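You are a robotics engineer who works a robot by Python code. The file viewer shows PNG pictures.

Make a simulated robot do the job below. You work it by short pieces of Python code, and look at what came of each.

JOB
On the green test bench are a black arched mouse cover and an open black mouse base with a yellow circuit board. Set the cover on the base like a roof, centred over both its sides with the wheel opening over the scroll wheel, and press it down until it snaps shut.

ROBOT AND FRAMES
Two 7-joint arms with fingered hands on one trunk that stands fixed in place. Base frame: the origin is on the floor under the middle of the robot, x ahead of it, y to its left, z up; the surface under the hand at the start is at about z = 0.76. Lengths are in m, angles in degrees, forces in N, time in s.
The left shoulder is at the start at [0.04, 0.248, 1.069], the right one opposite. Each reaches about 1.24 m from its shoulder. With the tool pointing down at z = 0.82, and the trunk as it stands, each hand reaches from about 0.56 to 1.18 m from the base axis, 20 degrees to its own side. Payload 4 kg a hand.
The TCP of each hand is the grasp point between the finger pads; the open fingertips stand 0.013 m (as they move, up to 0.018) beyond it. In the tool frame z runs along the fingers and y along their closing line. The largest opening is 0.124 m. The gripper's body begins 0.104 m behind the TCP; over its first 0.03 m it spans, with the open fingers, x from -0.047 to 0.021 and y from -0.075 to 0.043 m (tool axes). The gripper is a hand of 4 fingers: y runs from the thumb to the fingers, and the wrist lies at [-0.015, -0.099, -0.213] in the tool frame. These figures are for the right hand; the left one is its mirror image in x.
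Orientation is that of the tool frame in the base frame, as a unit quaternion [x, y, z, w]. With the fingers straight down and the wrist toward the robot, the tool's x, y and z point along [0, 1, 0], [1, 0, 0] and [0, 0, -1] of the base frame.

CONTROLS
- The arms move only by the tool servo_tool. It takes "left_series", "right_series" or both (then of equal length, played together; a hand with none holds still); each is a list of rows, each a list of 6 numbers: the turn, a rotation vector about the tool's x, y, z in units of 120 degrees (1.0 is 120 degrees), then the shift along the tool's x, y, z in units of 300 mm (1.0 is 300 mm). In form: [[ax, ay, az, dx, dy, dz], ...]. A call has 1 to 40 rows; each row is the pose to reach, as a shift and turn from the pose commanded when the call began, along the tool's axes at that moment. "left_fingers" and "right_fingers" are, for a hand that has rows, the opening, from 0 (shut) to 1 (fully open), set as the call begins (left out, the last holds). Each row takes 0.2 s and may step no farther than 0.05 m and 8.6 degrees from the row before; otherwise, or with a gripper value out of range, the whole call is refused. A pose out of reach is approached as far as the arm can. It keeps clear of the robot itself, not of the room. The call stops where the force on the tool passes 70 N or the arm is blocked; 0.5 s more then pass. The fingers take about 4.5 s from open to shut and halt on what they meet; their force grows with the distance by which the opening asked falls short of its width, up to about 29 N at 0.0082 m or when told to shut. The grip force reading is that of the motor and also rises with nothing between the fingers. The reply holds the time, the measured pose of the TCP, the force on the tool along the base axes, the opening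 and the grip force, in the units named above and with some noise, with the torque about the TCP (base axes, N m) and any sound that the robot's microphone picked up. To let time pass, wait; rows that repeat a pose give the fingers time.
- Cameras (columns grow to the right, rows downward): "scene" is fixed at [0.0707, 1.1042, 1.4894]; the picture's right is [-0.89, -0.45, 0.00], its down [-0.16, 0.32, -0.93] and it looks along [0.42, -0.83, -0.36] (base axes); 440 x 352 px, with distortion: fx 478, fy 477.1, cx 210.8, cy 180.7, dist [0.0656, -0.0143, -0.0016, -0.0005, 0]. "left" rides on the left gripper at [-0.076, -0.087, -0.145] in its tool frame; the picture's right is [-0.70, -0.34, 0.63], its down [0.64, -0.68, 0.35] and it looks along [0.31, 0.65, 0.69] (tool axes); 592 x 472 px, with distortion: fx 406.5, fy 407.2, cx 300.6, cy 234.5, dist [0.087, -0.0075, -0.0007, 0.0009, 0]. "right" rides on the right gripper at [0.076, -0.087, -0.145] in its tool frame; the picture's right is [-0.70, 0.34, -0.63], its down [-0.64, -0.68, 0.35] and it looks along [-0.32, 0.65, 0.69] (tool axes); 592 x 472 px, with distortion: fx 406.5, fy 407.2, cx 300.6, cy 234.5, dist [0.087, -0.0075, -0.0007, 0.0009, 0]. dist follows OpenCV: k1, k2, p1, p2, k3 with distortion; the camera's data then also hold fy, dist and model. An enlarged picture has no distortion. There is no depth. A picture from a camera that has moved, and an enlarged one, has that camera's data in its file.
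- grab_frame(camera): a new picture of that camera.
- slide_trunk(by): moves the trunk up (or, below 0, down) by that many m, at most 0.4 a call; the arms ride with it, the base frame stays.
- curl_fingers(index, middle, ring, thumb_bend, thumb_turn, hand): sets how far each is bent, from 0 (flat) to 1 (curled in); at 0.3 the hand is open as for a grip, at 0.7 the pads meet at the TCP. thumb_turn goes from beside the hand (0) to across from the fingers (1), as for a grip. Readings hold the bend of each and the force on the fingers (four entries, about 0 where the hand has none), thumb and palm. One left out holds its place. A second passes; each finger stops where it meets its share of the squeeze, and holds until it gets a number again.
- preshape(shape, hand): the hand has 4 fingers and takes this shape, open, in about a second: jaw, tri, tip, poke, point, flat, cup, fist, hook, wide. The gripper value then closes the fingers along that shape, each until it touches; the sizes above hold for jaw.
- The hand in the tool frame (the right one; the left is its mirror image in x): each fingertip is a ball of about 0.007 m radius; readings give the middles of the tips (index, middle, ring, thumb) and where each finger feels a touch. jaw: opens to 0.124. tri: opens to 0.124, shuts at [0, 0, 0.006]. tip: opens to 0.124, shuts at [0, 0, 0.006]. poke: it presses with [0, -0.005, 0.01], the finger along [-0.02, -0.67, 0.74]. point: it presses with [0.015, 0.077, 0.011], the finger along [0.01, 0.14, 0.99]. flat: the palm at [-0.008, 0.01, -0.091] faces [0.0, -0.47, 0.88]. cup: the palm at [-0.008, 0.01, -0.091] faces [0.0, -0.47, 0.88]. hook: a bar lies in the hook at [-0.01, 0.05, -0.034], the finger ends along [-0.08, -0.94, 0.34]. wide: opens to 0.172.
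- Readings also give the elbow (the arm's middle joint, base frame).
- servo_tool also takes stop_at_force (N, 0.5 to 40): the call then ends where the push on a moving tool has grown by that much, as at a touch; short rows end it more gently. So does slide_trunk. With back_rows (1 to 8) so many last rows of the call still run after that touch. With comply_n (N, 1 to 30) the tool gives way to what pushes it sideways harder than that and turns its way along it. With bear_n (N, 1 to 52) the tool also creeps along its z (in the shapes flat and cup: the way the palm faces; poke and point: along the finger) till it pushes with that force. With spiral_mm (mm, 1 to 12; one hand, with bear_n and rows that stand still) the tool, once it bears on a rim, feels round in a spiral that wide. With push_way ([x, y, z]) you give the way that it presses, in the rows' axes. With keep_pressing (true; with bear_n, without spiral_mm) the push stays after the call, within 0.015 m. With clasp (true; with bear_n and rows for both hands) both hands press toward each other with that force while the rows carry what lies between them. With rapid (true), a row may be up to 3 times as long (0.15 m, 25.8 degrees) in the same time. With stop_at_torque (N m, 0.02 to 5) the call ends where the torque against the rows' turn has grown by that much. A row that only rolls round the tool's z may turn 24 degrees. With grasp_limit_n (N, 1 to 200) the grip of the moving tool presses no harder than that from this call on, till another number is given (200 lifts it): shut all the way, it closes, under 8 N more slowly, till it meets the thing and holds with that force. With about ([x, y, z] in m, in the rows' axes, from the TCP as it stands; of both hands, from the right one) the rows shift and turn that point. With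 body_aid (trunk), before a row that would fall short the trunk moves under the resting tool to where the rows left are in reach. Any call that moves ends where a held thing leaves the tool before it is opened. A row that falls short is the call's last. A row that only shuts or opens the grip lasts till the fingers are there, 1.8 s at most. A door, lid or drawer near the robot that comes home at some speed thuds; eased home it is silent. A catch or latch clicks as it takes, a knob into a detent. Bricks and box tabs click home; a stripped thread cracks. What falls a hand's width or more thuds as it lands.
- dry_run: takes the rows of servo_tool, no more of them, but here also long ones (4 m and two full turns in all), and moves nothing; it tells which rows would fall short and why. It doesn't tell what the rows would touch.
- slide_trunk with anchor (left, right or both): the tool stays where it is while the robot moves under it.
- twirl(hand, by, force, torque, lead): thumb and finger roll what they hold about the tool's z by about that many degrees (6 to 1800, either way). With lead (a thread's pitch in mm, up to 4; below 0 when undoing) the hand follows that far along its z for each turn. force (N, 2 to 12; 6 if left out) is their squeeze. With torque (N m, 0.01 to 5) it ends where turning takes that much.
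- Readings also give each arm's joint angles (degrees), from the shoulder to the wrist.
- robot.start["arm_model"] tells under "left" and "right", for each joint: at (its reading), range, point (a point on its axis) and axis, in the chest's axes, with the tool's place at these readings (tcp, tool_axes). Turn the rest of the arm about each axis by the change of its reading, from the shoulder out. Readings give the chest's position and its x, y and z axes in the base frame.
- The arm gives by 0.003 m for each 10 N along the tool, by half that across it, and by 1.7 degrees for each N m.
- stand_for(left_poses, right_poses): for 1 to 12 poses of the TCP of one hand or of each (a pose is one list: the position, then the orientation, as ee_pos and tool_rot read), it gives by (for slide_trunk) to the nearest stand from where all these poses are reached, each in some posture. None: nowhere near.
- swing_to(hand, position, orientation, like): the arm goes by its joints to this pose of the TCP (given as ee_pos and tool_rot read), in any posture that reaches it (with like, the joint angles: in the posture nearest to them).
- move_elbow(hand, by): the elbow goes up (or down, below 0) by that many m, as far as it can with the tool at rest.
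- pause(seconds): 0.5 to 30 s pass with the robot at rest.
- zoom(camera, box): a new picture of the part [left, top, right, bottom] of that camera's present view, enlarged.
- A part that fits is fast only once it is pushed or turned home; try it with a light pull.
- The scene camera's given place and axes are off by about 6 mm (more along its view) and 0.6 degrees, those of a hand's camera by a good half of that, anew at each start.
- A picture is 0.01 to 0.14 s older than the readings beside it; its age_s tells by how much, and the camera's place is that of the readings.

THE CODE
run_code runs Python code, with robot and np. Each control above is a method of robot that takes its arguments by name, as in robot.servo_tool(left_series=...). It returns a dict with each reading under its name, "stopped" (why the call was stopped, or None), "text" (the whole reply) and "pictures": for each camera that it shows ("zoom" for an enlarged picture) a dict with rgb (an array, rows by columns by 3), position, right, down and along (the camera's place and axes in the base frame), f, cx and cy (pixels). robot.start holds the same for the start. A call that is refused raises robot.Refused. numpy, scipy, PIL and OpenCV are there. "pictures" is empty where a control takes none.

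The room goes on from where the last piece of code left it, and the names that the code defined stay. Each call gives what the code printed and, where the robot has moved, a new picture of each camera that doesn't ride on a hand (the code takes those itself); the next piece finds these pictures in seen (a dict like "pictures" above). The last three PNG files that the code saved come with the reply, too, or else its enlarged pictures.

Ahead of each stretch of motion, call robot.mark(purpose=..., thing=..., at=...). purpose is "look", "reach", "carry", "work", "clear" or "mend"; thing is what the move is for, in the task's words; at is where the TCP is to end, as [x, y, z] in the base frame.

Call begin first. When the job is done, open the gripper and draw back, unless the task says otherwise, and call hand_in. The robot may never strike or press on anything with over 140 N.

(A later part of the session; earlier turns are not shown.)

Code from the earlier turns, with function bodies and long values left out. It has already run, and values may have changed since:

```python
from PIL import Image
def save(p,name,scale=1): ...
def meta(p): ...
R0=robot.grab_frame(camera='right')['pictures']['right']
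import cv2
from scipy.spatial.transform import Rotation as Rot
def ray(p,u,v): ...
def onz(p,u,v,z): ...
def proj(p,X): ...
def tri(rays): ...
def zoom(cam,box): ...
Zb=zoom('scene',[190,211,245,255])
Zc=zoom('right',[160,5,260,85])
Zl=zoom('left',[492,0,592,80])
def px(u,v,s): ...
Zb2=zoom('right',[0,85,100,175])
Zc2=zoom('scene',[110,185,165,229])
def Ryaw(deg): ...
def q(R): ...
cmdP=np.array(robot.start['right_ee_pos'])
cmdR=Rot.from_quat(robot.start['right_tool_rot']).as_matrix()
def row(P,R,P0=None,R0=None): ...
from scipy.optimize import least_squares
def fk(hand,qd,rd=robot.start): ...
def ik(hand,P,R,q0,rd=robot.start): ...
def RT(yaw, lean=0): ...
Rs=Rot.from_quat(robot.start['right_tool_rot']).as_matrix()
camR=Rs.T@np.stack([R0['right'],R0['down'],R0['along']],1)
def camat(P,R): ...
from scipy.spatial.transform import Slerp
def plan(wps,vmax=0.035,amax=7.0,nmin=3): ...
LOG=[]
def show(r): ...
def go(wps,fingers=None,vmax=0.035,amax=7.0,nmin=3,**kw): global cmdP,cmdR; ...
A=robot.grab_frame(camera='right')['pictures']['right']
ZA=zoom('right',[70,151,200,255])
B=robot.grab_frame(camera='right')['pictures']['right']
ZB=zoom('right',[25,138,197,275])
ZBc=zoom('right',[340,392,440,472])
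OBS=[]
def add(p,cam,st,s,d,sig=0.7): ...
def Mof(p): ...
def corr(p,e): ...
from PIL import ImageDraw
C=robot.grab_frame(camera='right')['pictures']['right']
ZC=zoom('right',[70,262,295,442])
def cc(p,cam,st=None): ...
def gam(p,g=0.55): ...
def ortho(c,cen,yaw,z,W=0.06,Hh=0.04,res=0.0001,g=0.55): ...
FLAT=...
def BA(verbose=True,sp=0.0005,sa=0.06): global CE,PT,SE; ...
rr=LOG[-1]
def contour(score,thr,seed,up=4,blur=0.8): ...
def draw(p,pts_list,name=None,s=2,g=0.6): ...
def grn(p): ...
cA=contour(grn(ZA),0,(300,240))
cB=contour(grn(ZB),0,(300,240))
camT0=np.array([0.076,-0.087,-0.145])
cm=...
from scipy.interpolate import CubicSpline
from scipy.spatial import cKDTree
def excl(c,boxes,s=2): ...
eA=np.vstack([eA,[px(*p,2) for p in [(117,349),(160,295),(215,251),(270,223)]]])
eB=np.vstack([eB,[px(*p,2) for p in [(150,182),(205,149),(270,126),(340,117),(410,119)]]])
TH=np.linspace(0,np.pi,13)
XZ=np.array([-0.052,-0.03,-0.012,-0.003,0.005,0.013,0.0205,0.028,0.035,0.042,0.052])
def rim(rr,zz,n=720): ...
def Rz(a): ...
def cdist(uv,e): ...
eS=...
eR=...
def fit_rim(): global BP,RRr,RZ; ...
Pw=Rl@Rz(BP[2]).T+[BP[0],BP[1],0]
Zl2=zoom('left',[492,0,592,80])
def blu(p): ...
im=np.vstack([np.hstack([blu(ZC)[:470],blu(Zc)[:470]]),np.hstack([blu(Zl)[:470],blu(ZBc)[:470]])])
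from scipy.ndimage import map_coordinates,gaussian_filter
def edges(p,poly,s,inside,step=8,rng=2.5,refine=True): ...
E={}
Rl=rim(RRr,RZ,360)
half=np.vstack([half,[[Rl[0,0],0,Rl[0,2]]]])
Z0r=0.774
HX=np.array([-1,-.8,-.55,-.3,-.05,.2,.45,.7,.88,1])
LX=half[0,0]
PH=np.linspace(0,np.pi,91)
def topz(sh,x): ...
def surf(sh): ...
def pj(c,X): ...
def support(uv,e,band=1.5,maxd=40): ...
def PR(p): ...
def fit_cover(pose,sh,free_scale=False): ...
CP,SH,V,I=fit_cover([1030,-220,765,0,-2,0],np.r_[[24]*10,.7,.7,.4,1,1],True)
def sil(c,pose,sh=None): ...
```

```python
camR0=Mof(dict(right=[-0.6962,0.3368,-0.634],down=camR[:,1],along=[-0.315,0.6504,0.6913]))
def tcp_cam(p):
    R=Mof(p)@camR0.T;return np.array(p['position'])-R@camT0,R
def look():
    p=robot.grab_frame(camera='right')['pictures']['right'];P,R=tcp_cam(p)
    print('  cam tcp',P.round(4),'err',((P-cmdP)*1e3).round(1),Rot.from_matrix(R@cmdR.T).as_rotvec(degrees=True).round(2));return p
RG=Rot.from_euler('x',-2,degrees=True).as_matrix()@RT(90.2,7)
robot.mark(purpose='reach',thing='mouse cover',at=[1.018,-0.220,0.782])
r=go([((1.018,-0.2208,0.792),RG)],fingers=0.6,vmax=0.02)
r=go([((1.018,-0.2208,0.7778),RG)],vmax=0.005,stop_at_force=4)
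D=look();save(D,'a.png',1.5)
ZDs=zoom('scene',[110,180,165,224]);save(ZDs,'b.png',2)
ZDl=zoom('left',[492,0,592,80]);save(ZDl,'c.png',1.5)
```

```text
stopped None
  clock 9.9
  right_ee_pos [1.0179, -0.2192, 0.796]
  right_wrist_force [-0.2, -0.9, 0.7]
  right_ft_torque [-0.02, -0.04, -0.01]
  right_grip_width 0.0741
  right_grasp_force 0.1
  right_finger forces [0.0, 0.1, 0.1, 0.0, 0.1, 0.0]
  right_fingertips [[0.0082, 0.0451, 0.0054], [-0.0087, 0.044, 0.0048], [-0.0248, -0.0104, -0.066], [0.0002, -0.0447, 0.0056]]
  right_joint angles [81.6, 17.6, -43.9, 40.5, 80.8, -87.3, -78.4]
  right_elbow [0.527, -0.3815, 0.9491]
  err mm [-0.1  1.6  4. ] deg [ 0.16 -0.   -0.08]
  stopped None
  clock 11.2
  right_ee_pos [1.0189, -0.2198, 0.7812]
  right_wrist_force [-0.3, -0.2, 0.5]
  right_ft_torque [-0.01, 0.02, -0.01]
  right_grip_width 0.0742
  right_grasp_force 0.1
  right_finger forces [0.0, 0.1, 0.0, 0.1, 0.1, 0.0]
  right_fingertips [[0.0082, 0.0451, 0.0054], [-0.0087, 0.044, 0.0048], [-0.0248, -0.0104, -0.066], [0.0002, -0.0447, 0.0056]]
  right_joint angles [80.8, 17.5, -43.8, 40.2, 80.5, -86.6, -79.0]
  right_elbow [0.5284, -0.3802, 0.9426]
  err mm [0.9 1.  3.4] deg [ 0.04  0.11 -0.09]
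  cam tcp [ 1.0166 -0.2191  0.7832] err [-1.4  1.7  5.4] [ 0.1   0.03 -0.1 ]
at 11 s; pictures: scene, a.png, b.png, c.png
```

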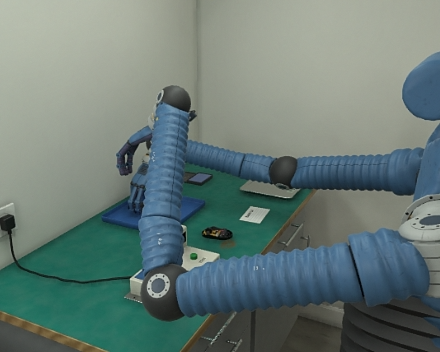

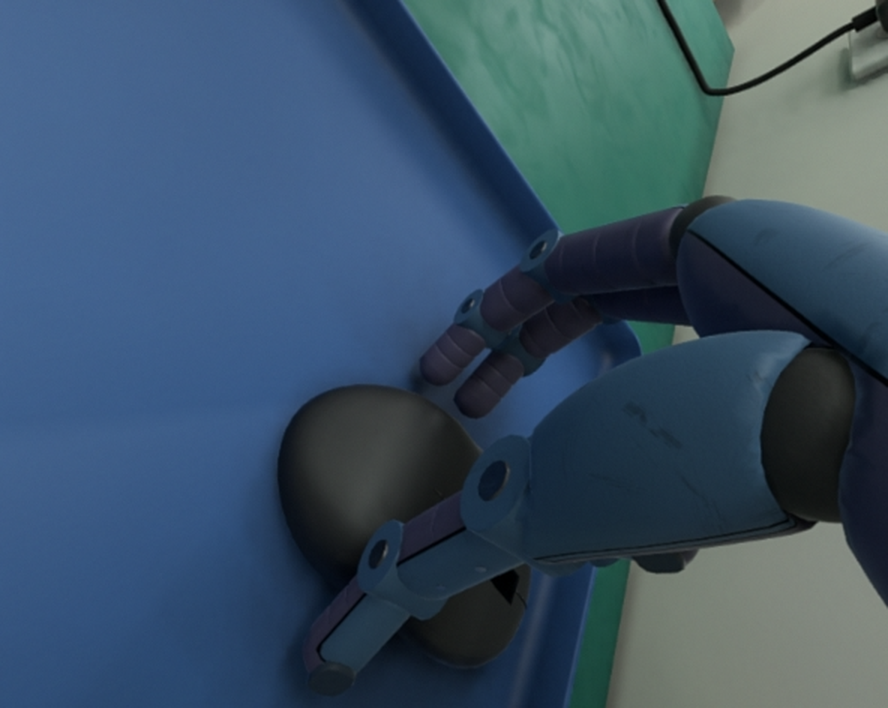

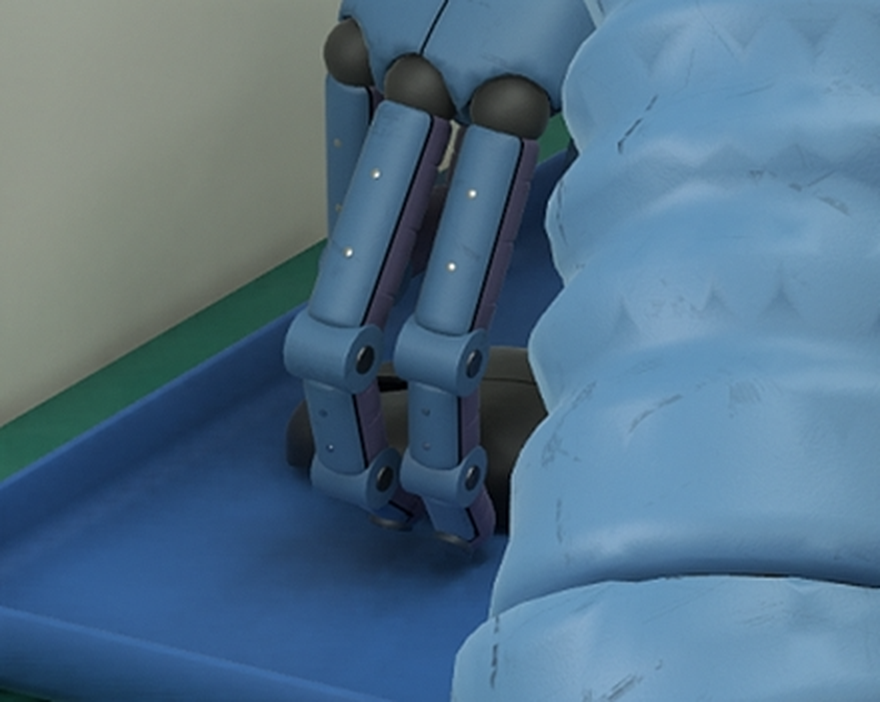

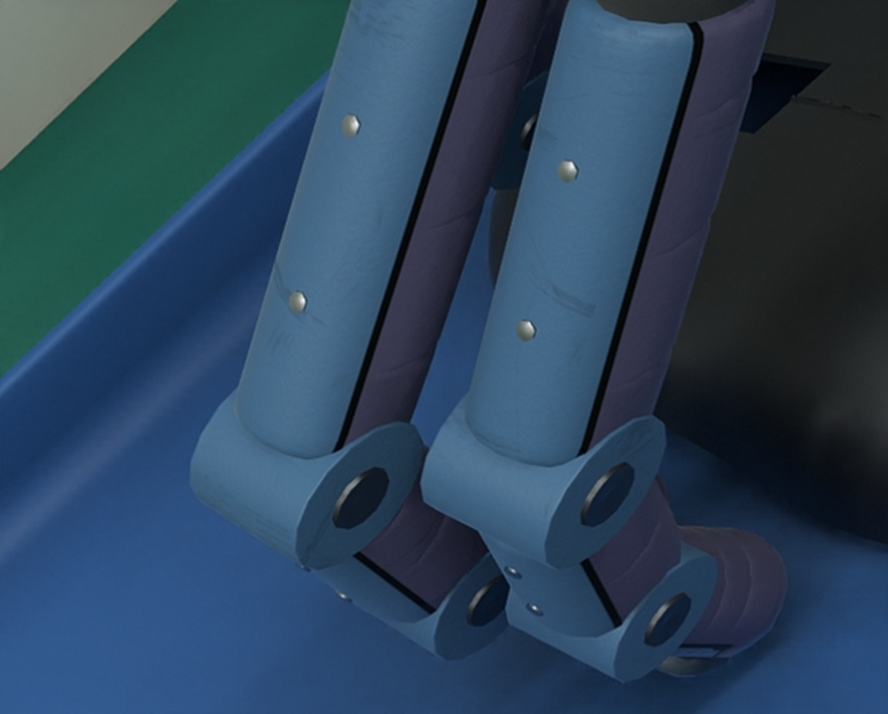

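```python
ZD=zoom('right',[120,222,430,469]);print(meta(ZD))
c=cc(ZD,'right');P,R=tcp_cam(D);tips=np.array(r['right_fingertips'])[[0,1,3]]
def balls(c,X,rad=0.007):
    o=[]
    for x in X:
        d=x-c['position'];d/=np.linalg.norm(d);a=np.cross(d,[0,0,1]);a/=np.linalg.norm(a);b=np.cross(d,a);t=np.linspace(0,6.28,40)[:,None]
        o.append(proj(c,x+rad*(a*np.cos(t)+b*np.sin(t))))
    return np.vstack(o)
TW=tips@R.T+P;print(TW)
draw(ZD,[(sil(c,CP),'red'),(balls(c,TW),'yellow')],'a.png')
draw(ZDs,[(sil(cc(ZDs,'scene','S'),CP),'red'),(balls(cc(ZDs,'scene','S'),TW),'yellow')],'b.png',3)
draw(ZDl,[(sil(cc(ZDl,'left','L0'),CP),'red'),(balls(cc(ZDl,'left','L0'),TW),'yellow')],'c.png',1.5)
```

```text
{'position': array([ 0.9237, -0.3017,  0.9207]), 'right': array([0.6139, 0.361 , 0.702 ]), 'down': array([ 0.6832, -0.6883, -0.2437]), 'along': array([ 0.3952,  0.6293, -0.6692]), 'f': 786.3, 'cx': 343.9, 'cy': 29.3, 'age_s': 0.049}
[[ 1.00899861 -0.17419915  0.77532088]
 [ 1.02570317 -0.17518152  0.77799906]
 [ 1.01712182 -0.26391008  0.77906817]]
at 11 s; pictures: a.png, b.png, c.png
```

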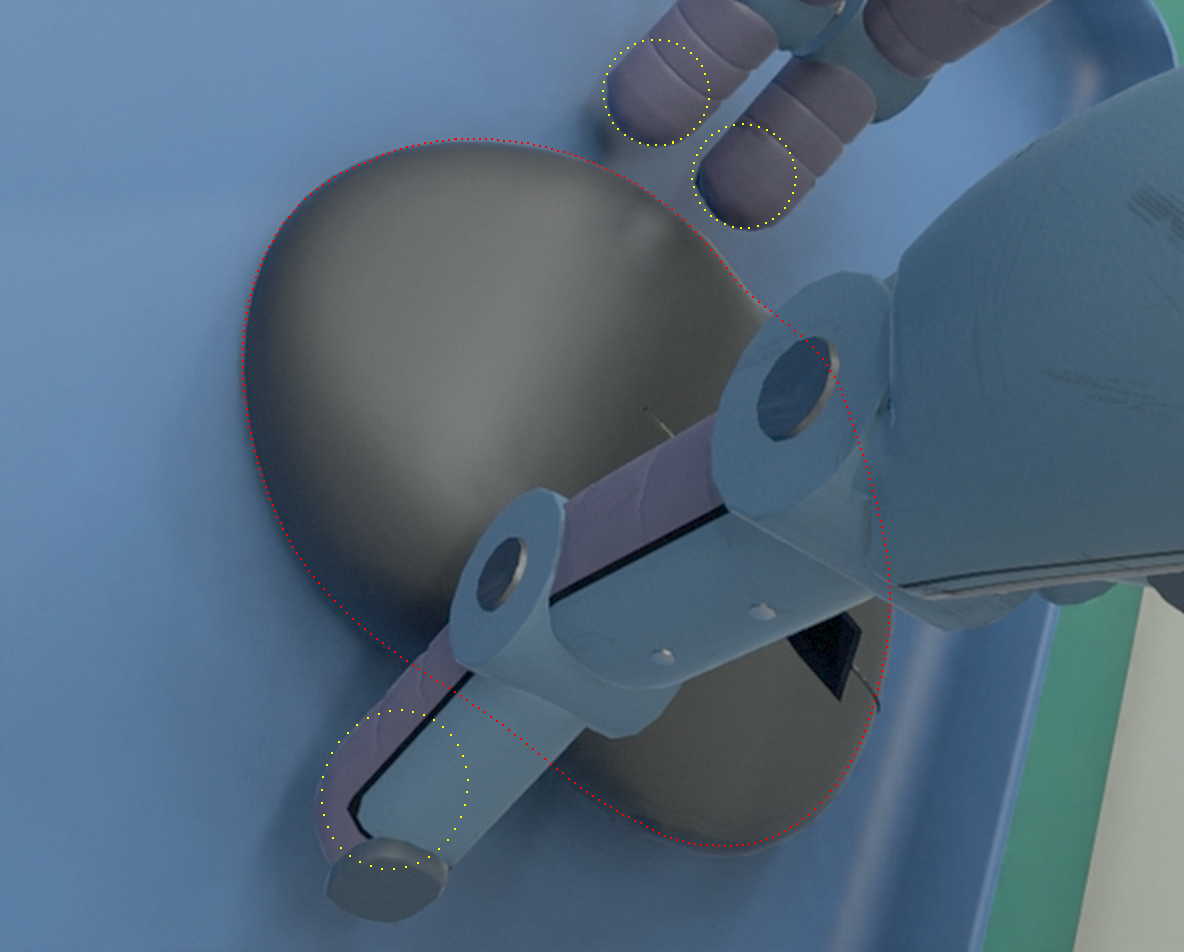

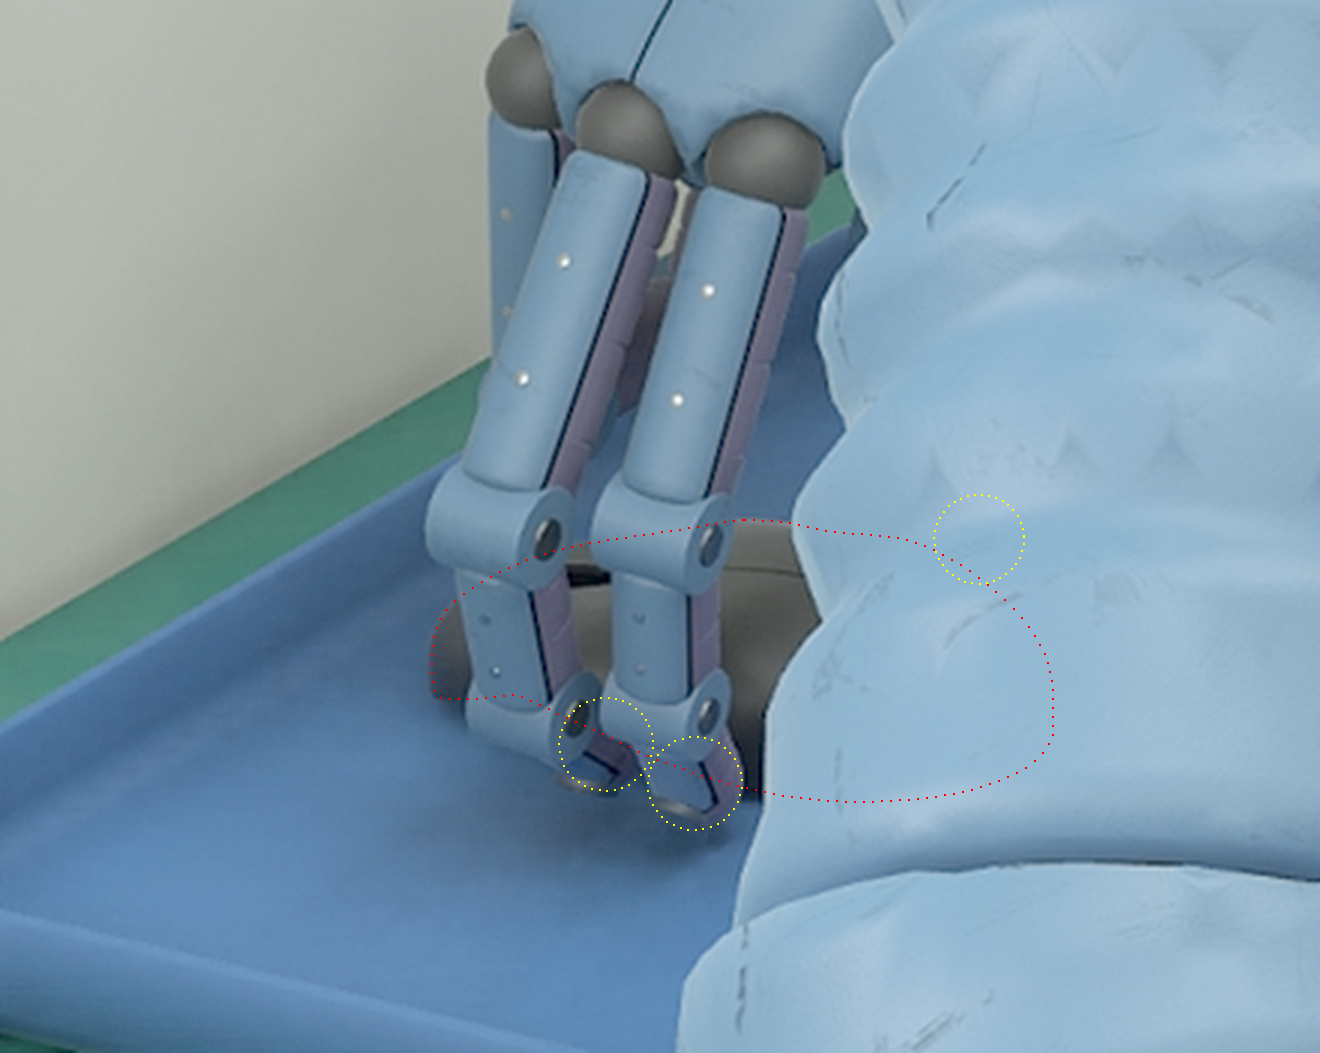

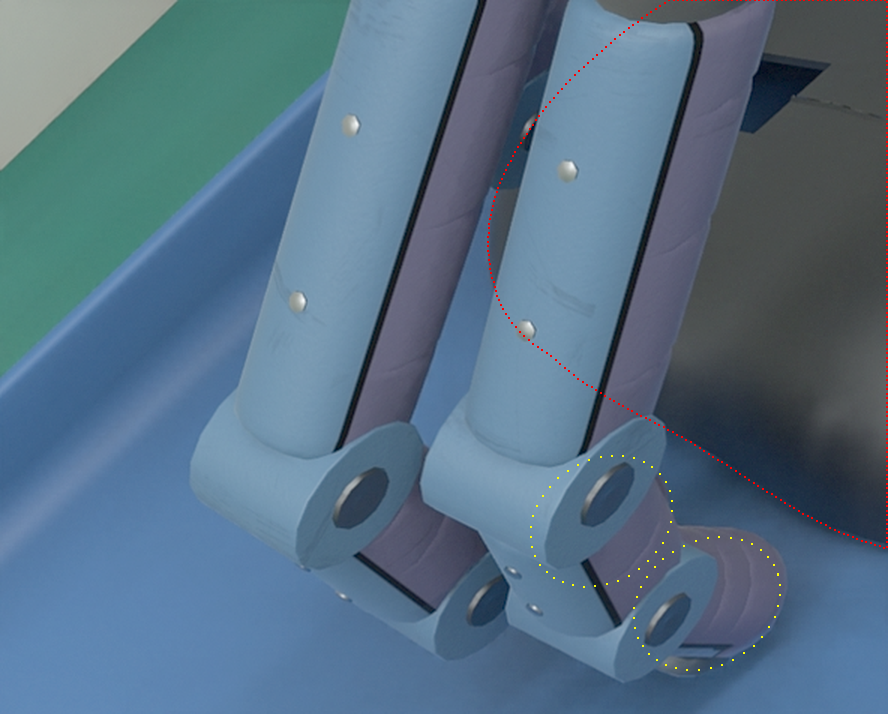

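```python
add(ZD,'right','D',2,dict(FL=(862,628),FR=(840,702),gE=(645,408)),0.7)
RG=Rot.from_euler('x',0.3,degrees=True).as_matrix()@RT(90.2,6.5)
r=go([((1.0185,-0.2213,0.7748),RG)],vmax=0.005,nmin=2,stop_at_force=4)
if r['stopped'] is None:
    r=robot.servo_tool(right_series=[[0]*6]*2,right_fingers=0.0,grasp_limit_n=14);show(r);LOG.append(r)
    print(r['text'])
G=look()
ZG=zoom('right',[120,222,430,469]);draw(ZG,[(sil(cc(ZG,'right'),CP),'red')],'a.png')
ZGs=zoom('scene',[110,180,165,224]);save(ZGs,'b.png',2)
```

```text
stopped None
  clock 11.9
  right_ee_pos [1.0179, -0.2193, 0.778]
  right_wrist_force [0.0, -0.5, 0.8]
  right_ft_torque [0.06, 0.04, -0.03]
  right_grip_width 0.0744
  right_grasp_force 0.1
  right_finger forces [0.9, 0.0, 0.1, 0.0, 0.0, 0.1]
  right_fingertips [[0.0092, 0.0435, 0.0054], [-0.0087, 0.044, 0.0048], [-0.0248, -0.0104, -0.066], [0.0002, -0.0447, 0.0056]]
  right_joint angles [80.2, 17.5, -42.6, 39.8, 81.7, -86.3, -79.8]
  right_elbow [0.5267, -0.3803, 0.9372]
  err mm [-0.6  2.   3.2] deg [ 0.04 -0.38 -0.07]
  stopped None
  clock 13.7
  right_ee_pos [1.0178, -0.2197, 0.7785]
  right_wrist_force [-0.3, -0.3, 3.2]
  right_ft_torque [0.0, 0.03, 0.03]
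  right_grip_width 0.0581
  right_grasp_force 14.1
  right_finger forces [7.0, 6.3, 0.1, 0.0, 13.5, 0.0]
  right_fingertips [[0.0094, 0.0372, 0.005], [-0.0086, 0.0361, 0.004], [-0.0243, -0.0089, -0.0767], [-0.0004, -0.0361, 0.0059]]
  right_joint angles [80.3, 17.5, -42.6, 39.7, 81.6, -86.4, -79.9]
  right_elbow [0.5267, -0.3803, 0.9372]
  err mm [-0.7  1.6  3.7] deg [-0.08 -0.38  0.04]
clock: 13.7
left_ee_pos: [0.7942, 0.0636, 1.0359]
left_tool_rot: [0.707, 0.707, 0.0, -0.001]
left_wrist_force: [0.6, -0.4, 0.2]
left_mean force: [0.3, -0.15, 0.04]
left_ft_torque: [0.0, 0.02, 0.01]
left_grip_width: 0.1235
left_grasp_force: 0.1
left_shape: jaw
left_bend: [0.3, 0.3, 0.3, 0.3, 0.98]
left_finger forces: [0.1, 0.0, 0.0, 0.0, 0.1, 0.0]
left_fingertips: [[-0.0085, 0.069, 0.0054], [0.0084, 0.0693, 0.0052], [0.0259, 0.0699, 0.0], [0.0004, -0.0694, 0.0009]]
left_joint angles: [79.4, 19.2, -41.5, 100.8, 38.2, -112.2, 46.9]
left_elbow: [0.5232, 0.3961, 0.9349]
right_ee_pos: [1.0178, -0.2197, 0.7785]
right_tool_rot: [-0.002, 0.998, 0.002, 0.06]
right_wrist_force: [-0.3, -0.3, 3.2]
right_mean force: [-0.18, 0.0, 1.45]
right_ft_torque: [0.0, 0.03, 0.03]
right_grip_width: 0.0581
right_grasp_force: 14.1
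right_shape: tri
right_bend: [0.51, 0.51, 1.0, 0.51, 1.0]
right_finger forces: [7.0, 6.3, 0.1, 0.0, 13.5, 0.0]
right_fingertips: [[0.0094, 0.0372, 0.005], [-0.0086, 0.0361, 0.004], [-0.0243, -0.0089, -0.0767], [-0.0004, -0.0361, 0.0059]]
right_touch: [[0.0082, 0.0319, 0.0048], [-0.0087, 0.0318, 0.0063], -, [0.0005, -0.0259, -0.0007]]
right_joint angles: [80.3, 17.5, -42.6, 39.7, 81.6, -86.4, -79.9]
right_elbow: [0.5267, -0.3803, 0.9372]
right joints allow a turn about the tool's z of: [210.0, -10.0]
trunk travel left (down, up): [-0.232, 0.246]
chest position: [0.0085, -0.0011, 1.0738]
chest axes: [[0.9885, 0.0001, -0.1513], [0.0, 1.0, 0.0006], [0.1513, -0.0006, 0.9885]]
  cam tcp [ 1.0156 -0.219   0.7797] err [-2.9  2.3  4.9] [-0.18 -0.39 -0.04]
at 14 s; pictures: scene, a.png, b.png
```

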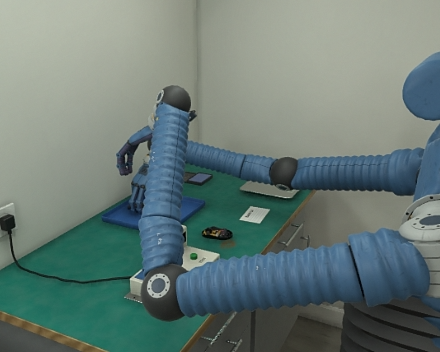

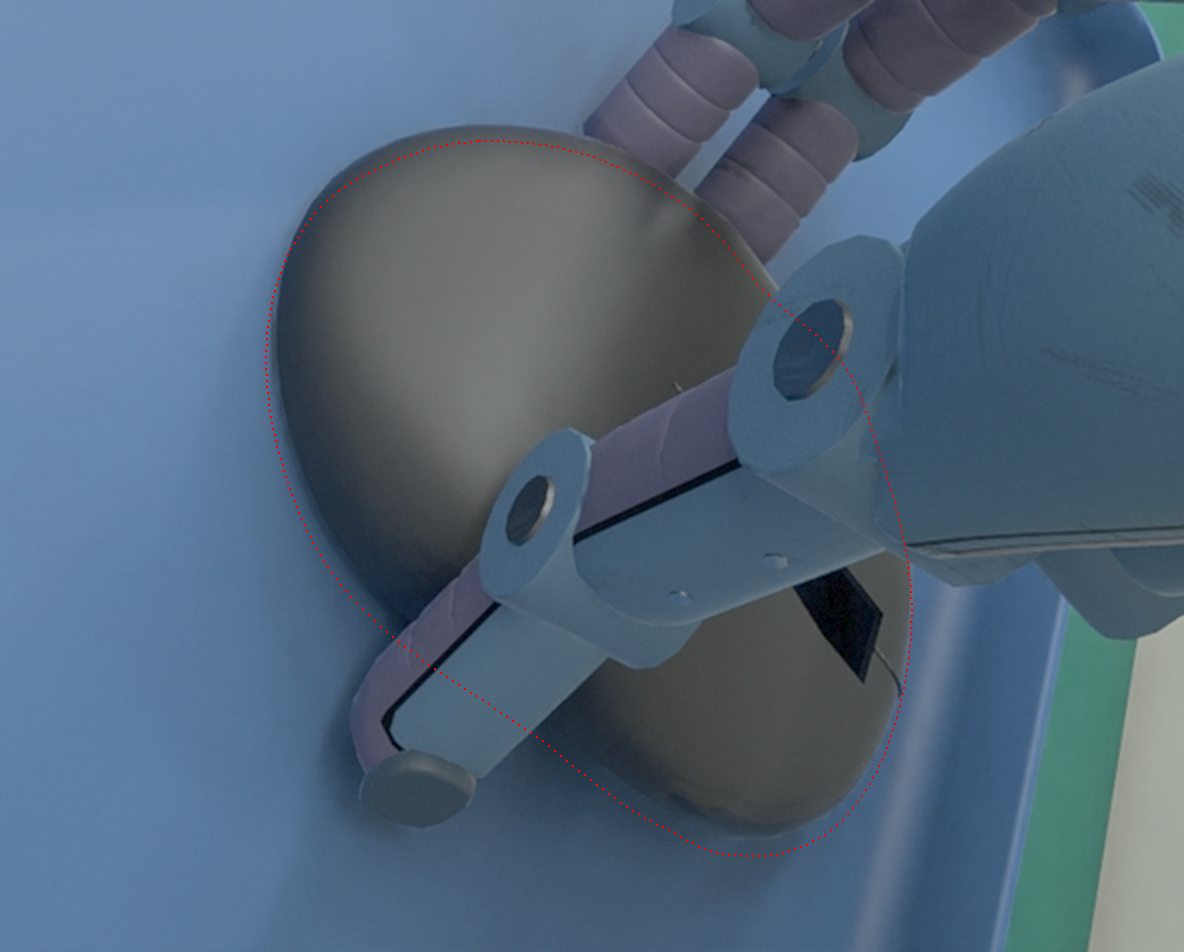

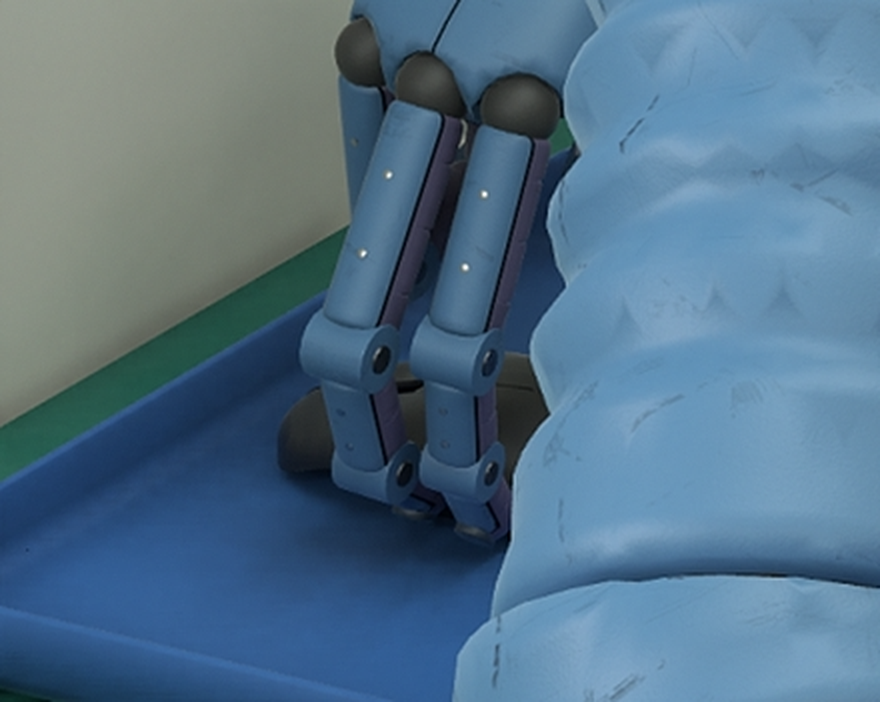

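```python
robot.mark(purpose='carry',thing='mouse cover',at=[0.675,-0.168,0.786])
r=go([((1.014,-0.2213,0.810),RG)],vmax=0.012)
print(r.get('right_touch'))
H1=look()
ZH=zoom('right',[120,222,430,469])
a=gam(ZG);b=gam(ZH);Image.fromarray(np.hstack([a,b])).save('b.png')
draw(ZH,[],'a.png')
ZHs=zoom('scene',[110,170,165,214]);save(ZHs,'c.png',2)
```

```text
stopped None
  clock 14.9
  right_ee_pos [1.0121, -0.2185, 0.8137]
  right_wrist_force [-0.9, 0.3, -0.7]
  right_ft_torque [0.02, 0.0, 0.01]
  right_grip_width 0.0581
  right_grasp_force 13.4
  right_finger forces [7.1, 5.9, 0.1, 0.0, 12.1, 0.0]
  right_fingertips [[0.0094, 0.0372, 0.005], [-0.0094, 0.0365, 0.0052], [-0.0246, -0.0063, -0.0787], [-0.0006, -0.0364, 0.0077]]
  right_joint angles [81.8, 18.8, -43.9, 42.4, 83.3, -87.6, -77.2]
  right_elbow [0.5276, -0.3889, 0.9541]
  err mm [-1.9  2.8  3.7] deg [-0.08 -0.38  0.04]
[[0.0085, 0.0314, 0.0055], [-0.0085, 0.0316, 0.0065], None, [0.0001, -0.0257, -0.0015]]
  cam tcp [ 1.0115 -0.2188  0.814 ] err [-2.5  2.5  4. ] [-0.18 -0.38 -0.05]
at 15 s; pictures: scene, b.png, a.png, c.png
```

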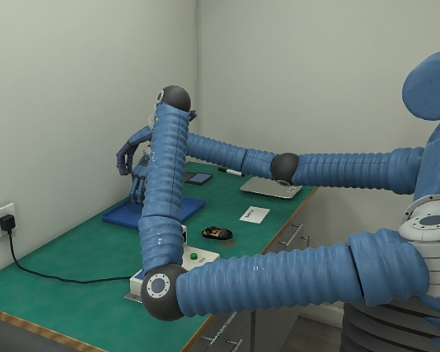

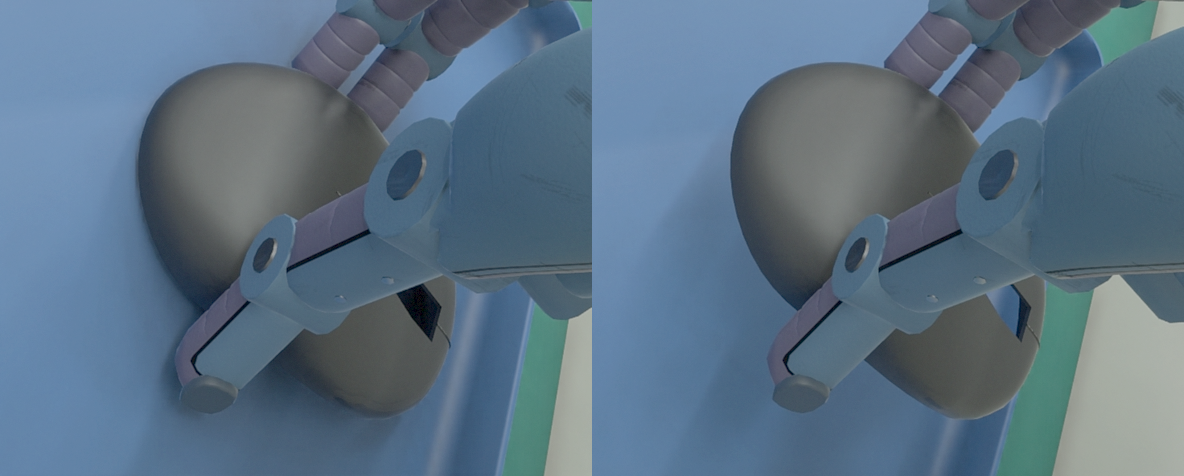

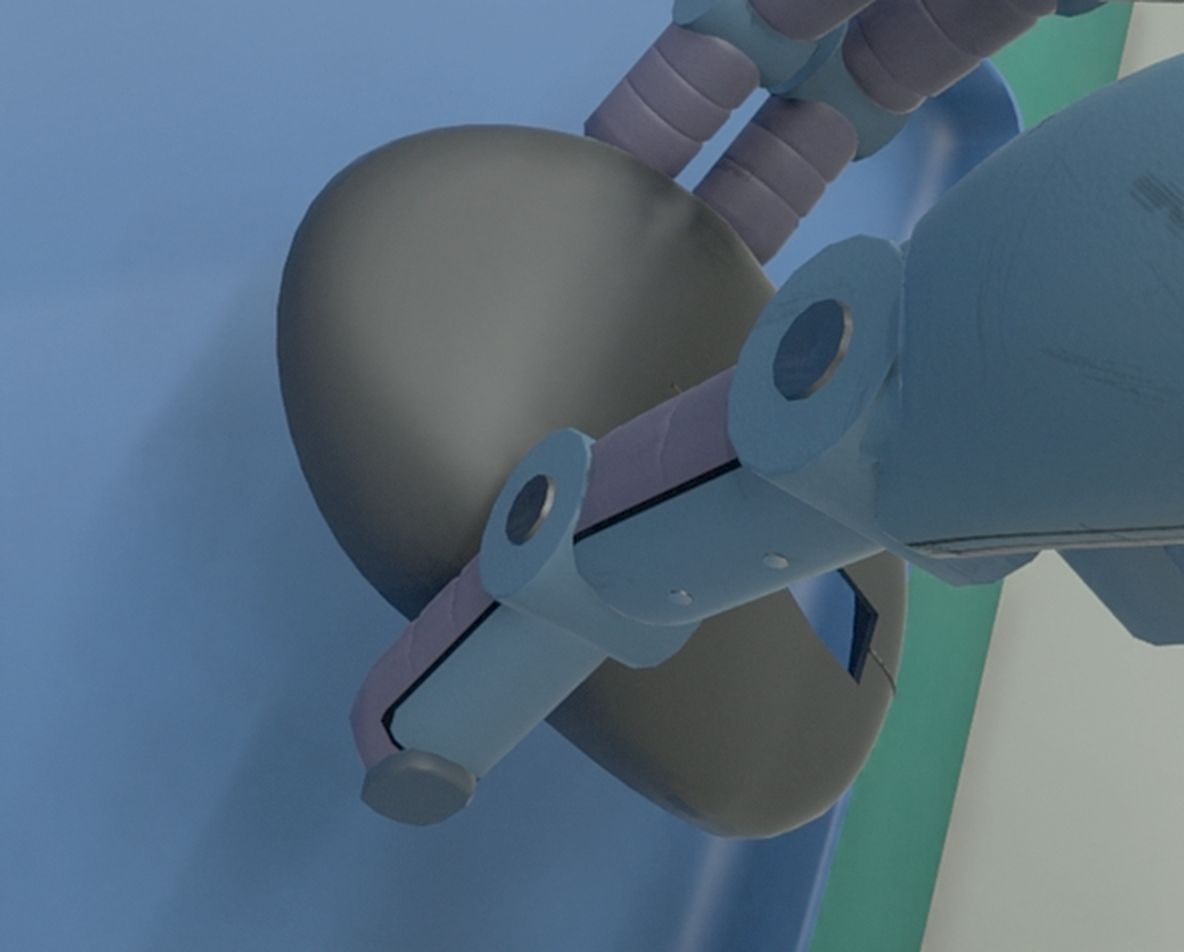

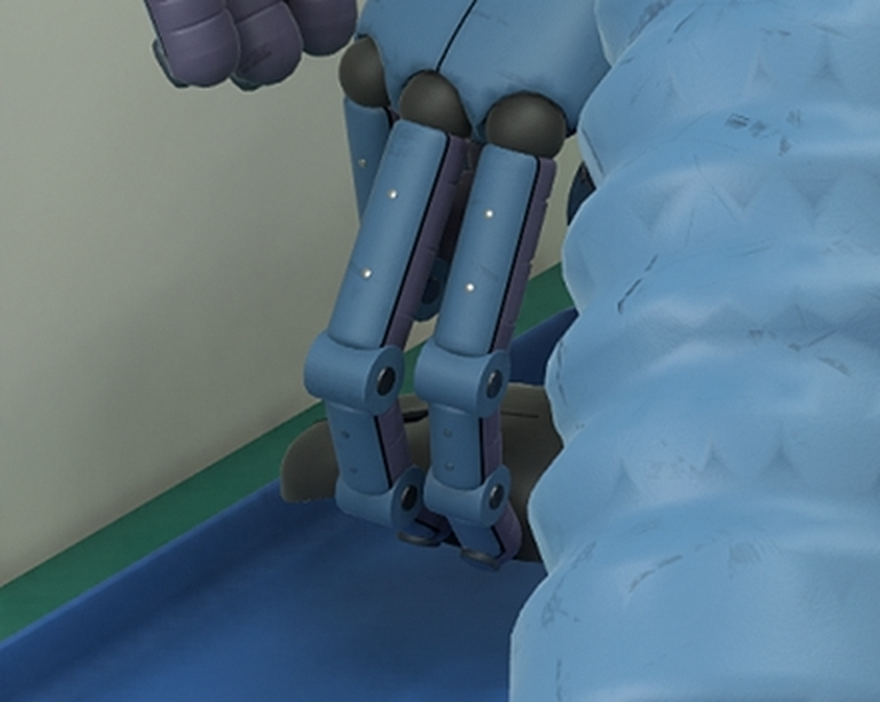

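```python
import warnings;warnings.filterwarnings('ignore')
BA(sp=0.0004,sa=0.04)
# drop stain outliers, refit rim
Pw=rim(RRr,RZ)@Rz(BP[2]).T+[BP[0],BP[1],0]
eA=eA[abs(cdist(proj(cc(ZA,'right','A'),Pw),eA))<5];eB=eB[abs(cdist(proj(cc(ZB,'right','B'),Pw),eB))<5]
fit_rim()
def set_half():
    global half,LX,Z0r
    Rl=rim(RRr,RZ,360);half=np.vstack([Rl[180:],[[Rl[0,0],0,Rl[0,2]]]]);LX=half[0,0];Z0r=RZ[1]
set_half()
E['D']=np.vstack([edges(ZD,[(760,308),(720,258),(670,205),(610,168),(540,146),(470,141),(400,152),(330,184),(280,235),(252,300),(246,380),(258,460),(290,540)],2,(500,400)),edges(ZD,[(889,610),(885,670),(868,740),(838,795),(790,838),(735,855),(680,850)],2,(700,600))])
def fit_cover(pose,sh,free_scale=False):
    V=[(cc(ZC,'right','C'),E['C']),(cc(Zc,'right','R0'),E['R0']),(cc(Zl,'left','L0'),E['L0']),(cc(ZBc,'right','B'),E['B']),(cc(Zc2,'scene','S'),E['S']),(cc(ZD,'right','D'),E['D'])]
    F=np.array([PT[k] for k in ('FL','FR','RL','RR','gE')])
    x=np.r_[pose,sh]
    for it in range(6):
        t,R=PR(x);W=surf(x[6:]).reshape(-1,3)@R.T+t;I=[support(pj(c,W),e) for c,e in V]
        def f(x):
            t,R=PR(x);S=surf(x[6:]).reshape(-1,3)
            o=[np.sum((pj(c,S[i]@R.T+t)-e[:,:2])*e[:,2:],1) for (c,e),i in zip(V,I)]
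            Fl=(F-t)@R;o.append(np.array([Fl[0,1]+Fl[1,1],Fl[2,1]+Fl[3,1],Fl[4,1]*2])/0.00005)
            o.append((Fl[:,2]+np.array([.1,.1,.1,.1,-.1])*1e-3-topz(x[6:],Fl[:,0]/x[19]))/0.0001)
            o.append([x[5]*30]);o.append((x[19:21]-1)*(10 if free_scale else 1e4));o.append(np.diff(x[6:16],2)*0.3)
            return np.concatenate(o)
        s=least_squares(f,x,loss='soft_l1',x_scale=np.r_[[1]*16,.05,.05,.05,.01,.01]);x=s.x
    print('rms',np.sqrt(np.mean(s.fun**2)).round(2),np.median(abs(s.fun)).round(2),x[:6].round(2).tolist(),x[6:].round(3));t,R=PR(x);print((((F-t)@R)*1e3).round(1))
    return x[:6],x[6:],dict(zip(('FL','FR','RL','RR','gE'),(F-t)@R))
CP,SH,FLoc=fit_cover(CP,SH,True)
def fit_pose(pose,V,feats=(),its=8):
    S=surf(SH).reshape(-1,3);x=np.array(pose,float)
    for it in range(its):
        t,R=PR(x);I=[support(pj(c,S@R.T+t),e) for c,e in V]
        def f(x):
            t,R=PR(x)
            o=[np.sum((pj(c,S[i]@R.T+t)-e[:,:2])*e[:,2:],1) for (c,e),i in zip(V,I)]
            o+=[(pj(c,R@FLoc[k]+t)-uv)*3 for c,k,uv in feats]
            return np.concatenate(o)
        s=least_squares(f,x,loss='soft_l1');x=s.x
    print('pose',x.round(2).tolist(),'rms',np.sqrt(np.mean(s.fun**2)).round(2),'sd',np.sqrt(np.diag(np.linalg.inv(s.jac.T@s.jac))).round(2))
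    return x
polyH=[[(772,281),(735,232),(690,191),(640,159),(580,135),(500,125),(420,135),(350,166),(300,225),(279,300),(281,380),(303,470),(345,552),(405,614)],[(552,724),(600,762),(660,804),(715,832),(765,837),(815,815),(860,765),(888,705)],[(899,670),(905,620),(905,575)]]
def edH(p,rng=3): return np.vstack([edges(p,q_,2,(600,500),step=6,rng=rng) for q_ in polyH])
cH=cc(ZH,'right');eH=edH(ZH)
fH={'FL':(879,615),'FR':(859,686),'gE':(673,384)}
pH=fit_pose(CP+[-4,2,34,0,0,0],[(cH,eH)],[(cH,k,np.array(px(*v,2))) for k,v in fH.items()])
cS=cc(ZHs,'scene','S')
draw(ZH,[(sil(cH,pH),'red'),(eH[:,:2],'yellow')],'a.png');draw(ZHs,[(sil(cS,pH),'red')],'b.png',3)
def inhand(pose,pic):
    P,R=tcp_cam(pic);t,Rc=PR(pose);return R.T@(t-P),R.T@Rc
IHt,IHR=inhand(pH,ZH);print(IHt)
def tool_for(dz,bp=None):
    bp=BP if bp is None else bp
    R=Rz(bp[2])@IHR.T;return np.array([bp[0],bp[1],Z0r+dz])-R@IHt,R
print(tool_for(0))
```

```text
chi2 69.99422443156449 114
right [-0.6  1.5  2.2] [-0.02  0.35  0.24] sd [1.3 0.8 1.5] [0.07 0.11 0.09]
left [-1.5 -1.3 -0.8] [ 0.22 -0.14 -0.19] sd [1.7 1.7 1.8] [0.19 0.18 0.21]
scene [ 1.  -3.7 -7.6] [ 0.14 -0.19  0.07] sd [3.2 3.7 4.4] [0.14 0.12 0.21]
A [ 0.67  0.04 -0.06] [0.005 0.044 0.009]
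B [-0.14  0.25  0.29] [-0.014 -0.011 -0.024]
C [-0.41 -0.22 -0.05] [ 0.009 -0.018  0.005]
D [-0.03 -0.05  0.19] [ 0.007 -0.004  0.002]
L0 [-0.06 -0.05 -0.03] [ 0.007 -0.004 -0.006]
R0 [-0.05  0.03 -0.29] [-0.007  0.001  0.014]
S [ 0.01 -0.04 -0.02] [ 0.001 -0.002  0.001]
FL [ 1.0711 -0.2155  0.78  ] [1.2 1.  2.2]
FR [ 1.0711 -0.2253  0.78  ] [1.2 1.  2.2]
RL [ 1.0482 -0.2154  0.7854] [1.1 1.  2.2]
RR [ 1.0481 -0.2251  0.7854] [1.1 1.  2.2]
gE [ 1.0179 -0.2201  0.79  ] [1.  0.9 2.1]
c1 [ 0.6715 -0.3035  0.7657] [1.  0.7 2.8]
plate [0.7534 0.001  0.7664] [0.8 1.4 2.4]
yL [ 0.7244 -0.1367  0.7776] [0.6 0.7 2.2]
yR [ 0.7323 -0.1679  0.7776] [0.7 0.6 2.2]
v1 [ 0.6932 -0.1437  0.77  ] [0.6 0.7 2.2]
post [ 0.6591 -0.1844  0.7737] [0.6 0.6 2.3]
rms 0.48311939339119886 [ 0.68962828 -0.1620408  14.33816853] [1.029 1.042 1.084 1.124 1.123 1.088 0.998 1.036 1.105 1.091 1.06  1.037
 1.029] [0.7741 0.7748 0.7751 0.7755 0.7778 0.7798 0.7811 0.7779 0.7751 0.772
 0.7714]
rms 1.21 0.52 [1031.94, -220.28, 768.62, -0.01, -2.52, 0.04] [14.163 14.778 19.611 23.975 22.347 20.276 16.933 14.166 12.739  9.857
  0.736  0.403  0.086  0.992  0.989]
[[ 39.6   4.8   9.6]
 [ 39.6  -5.    9.6]
 [ 17.    4.9  16.1]
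 [ 16.9  -4.8  16. ]
 [-13.1   0.2  22. ]]
pose [1026.83, -217.74, 802.21, -0.65, -1.29, -0.45] rms 1.01 sd [0.16 0.19 0.28 0.2  0.2  0.3 ]
[-0.01381495  0.00095023  0.01357765]
(array([ 0.67535878, -0.16701542,  0.78692338]), array([[-0.96096896, -0.26109962,  0.09146389],
       [-0.25889417,  0.96525638,  0.0354108 ],
       [-0.09753185,  0.01034922, -0.99517859]]))
at 15 s; pictures: a.png, b.png
```

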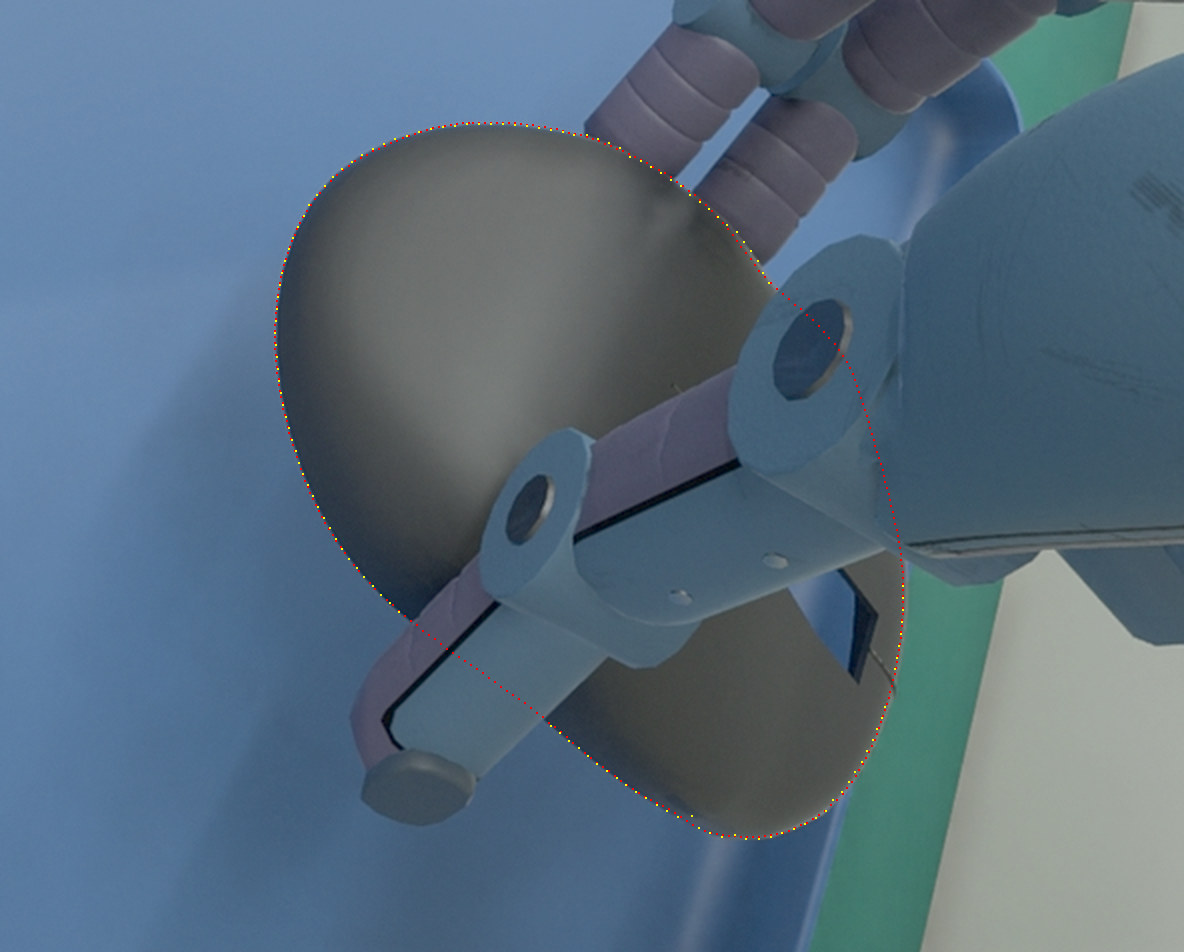

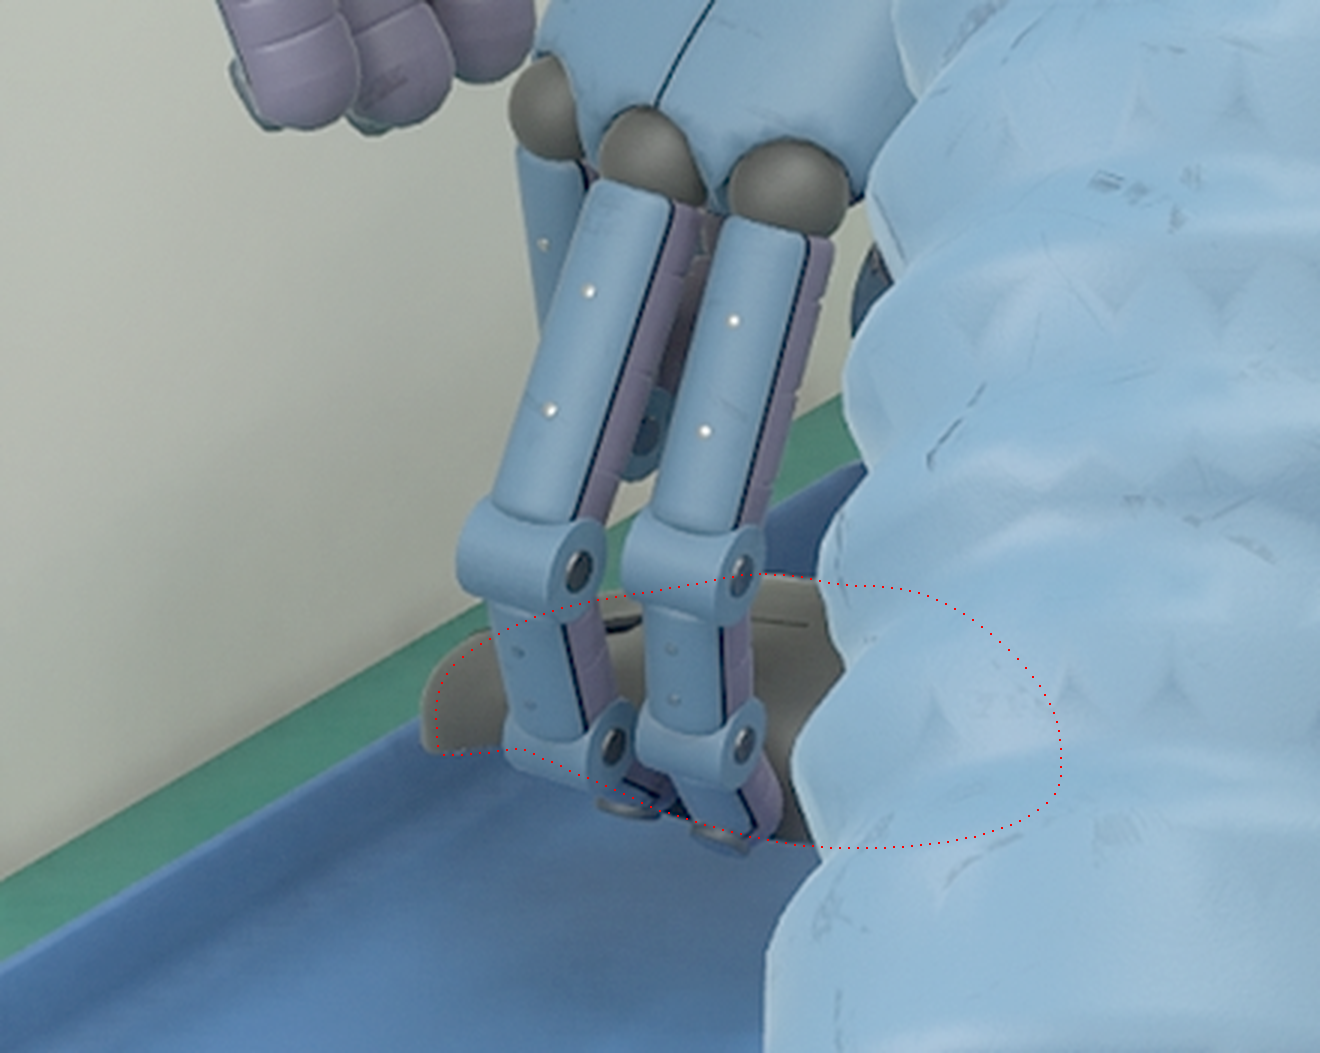

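```python
off=np.array([-0.002,0.002,0.0043])
P1,R1=tool_for(0.032)
mid=Slerp([0,1],Rot.from_matrix([RG,R1]))
wps=[((0.93,-0.212,0.842),mid(0.3).as_matrix()),((0.73,-0.176,0.838),R1),(P1-off,R1)]
print(robot.dry_run(right_series=plan(wps,0.03))['text'][:60])
r=go(wps,vmax=0.03)
print(r.get('right_touch'))
J=look()
ZJ=zoom('right',[90,212,415,471]);draw(ZJ,[],'a.png')
ZJs=zoom('scene',[190,204,245,248]);draw(ZJs,[],'b.png',3)
```

```text
every row is in reach
right fingertips at the last pose, as 
  stopped None
  clock 18.4
  right_ee_pos [0.676, -0.1693, 0.8161]
  right_wrist_force [0.4, -0.3, -0.8]
  right_ft_torque [0.02, 0.01, 0.0]
  right_grip_width 0.0583
  right_grasp_force 14.3
  right_finger forces [6.3, 6.0, 0.1, 0.0, 11.6, 0.0]
  right_fingertips [[0.0094, 0.0372, 0.005], [-0.0094, 0.0365, 0.0052], [-0.0246, -0.0063, -0.0787], [-0.0006, -0.0364, 0.0077]]
  right_joint angles [57.8, 39.6, -38.5, 107.5, 92.9, -91.2, -52.2]
  right_elbow [0.3725, -0.5613, 0.8226]
  err mm [-1.4 -0.3  1.5] deg [ 0.3  -0.11 -0.02]
[[0.0081, 0.0318, 0.0048], [-0.0088, 0.0317, 0.0063], None, [0.0012, -0.026, -0.001]]
  cam tcp [ 0.6745 -0.1675  0.8175] err [-2.9  1.6  2.9] [ 0.27 -0.16 -0.07]
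at 18 s; pictures: scene, a.png, b.png
```

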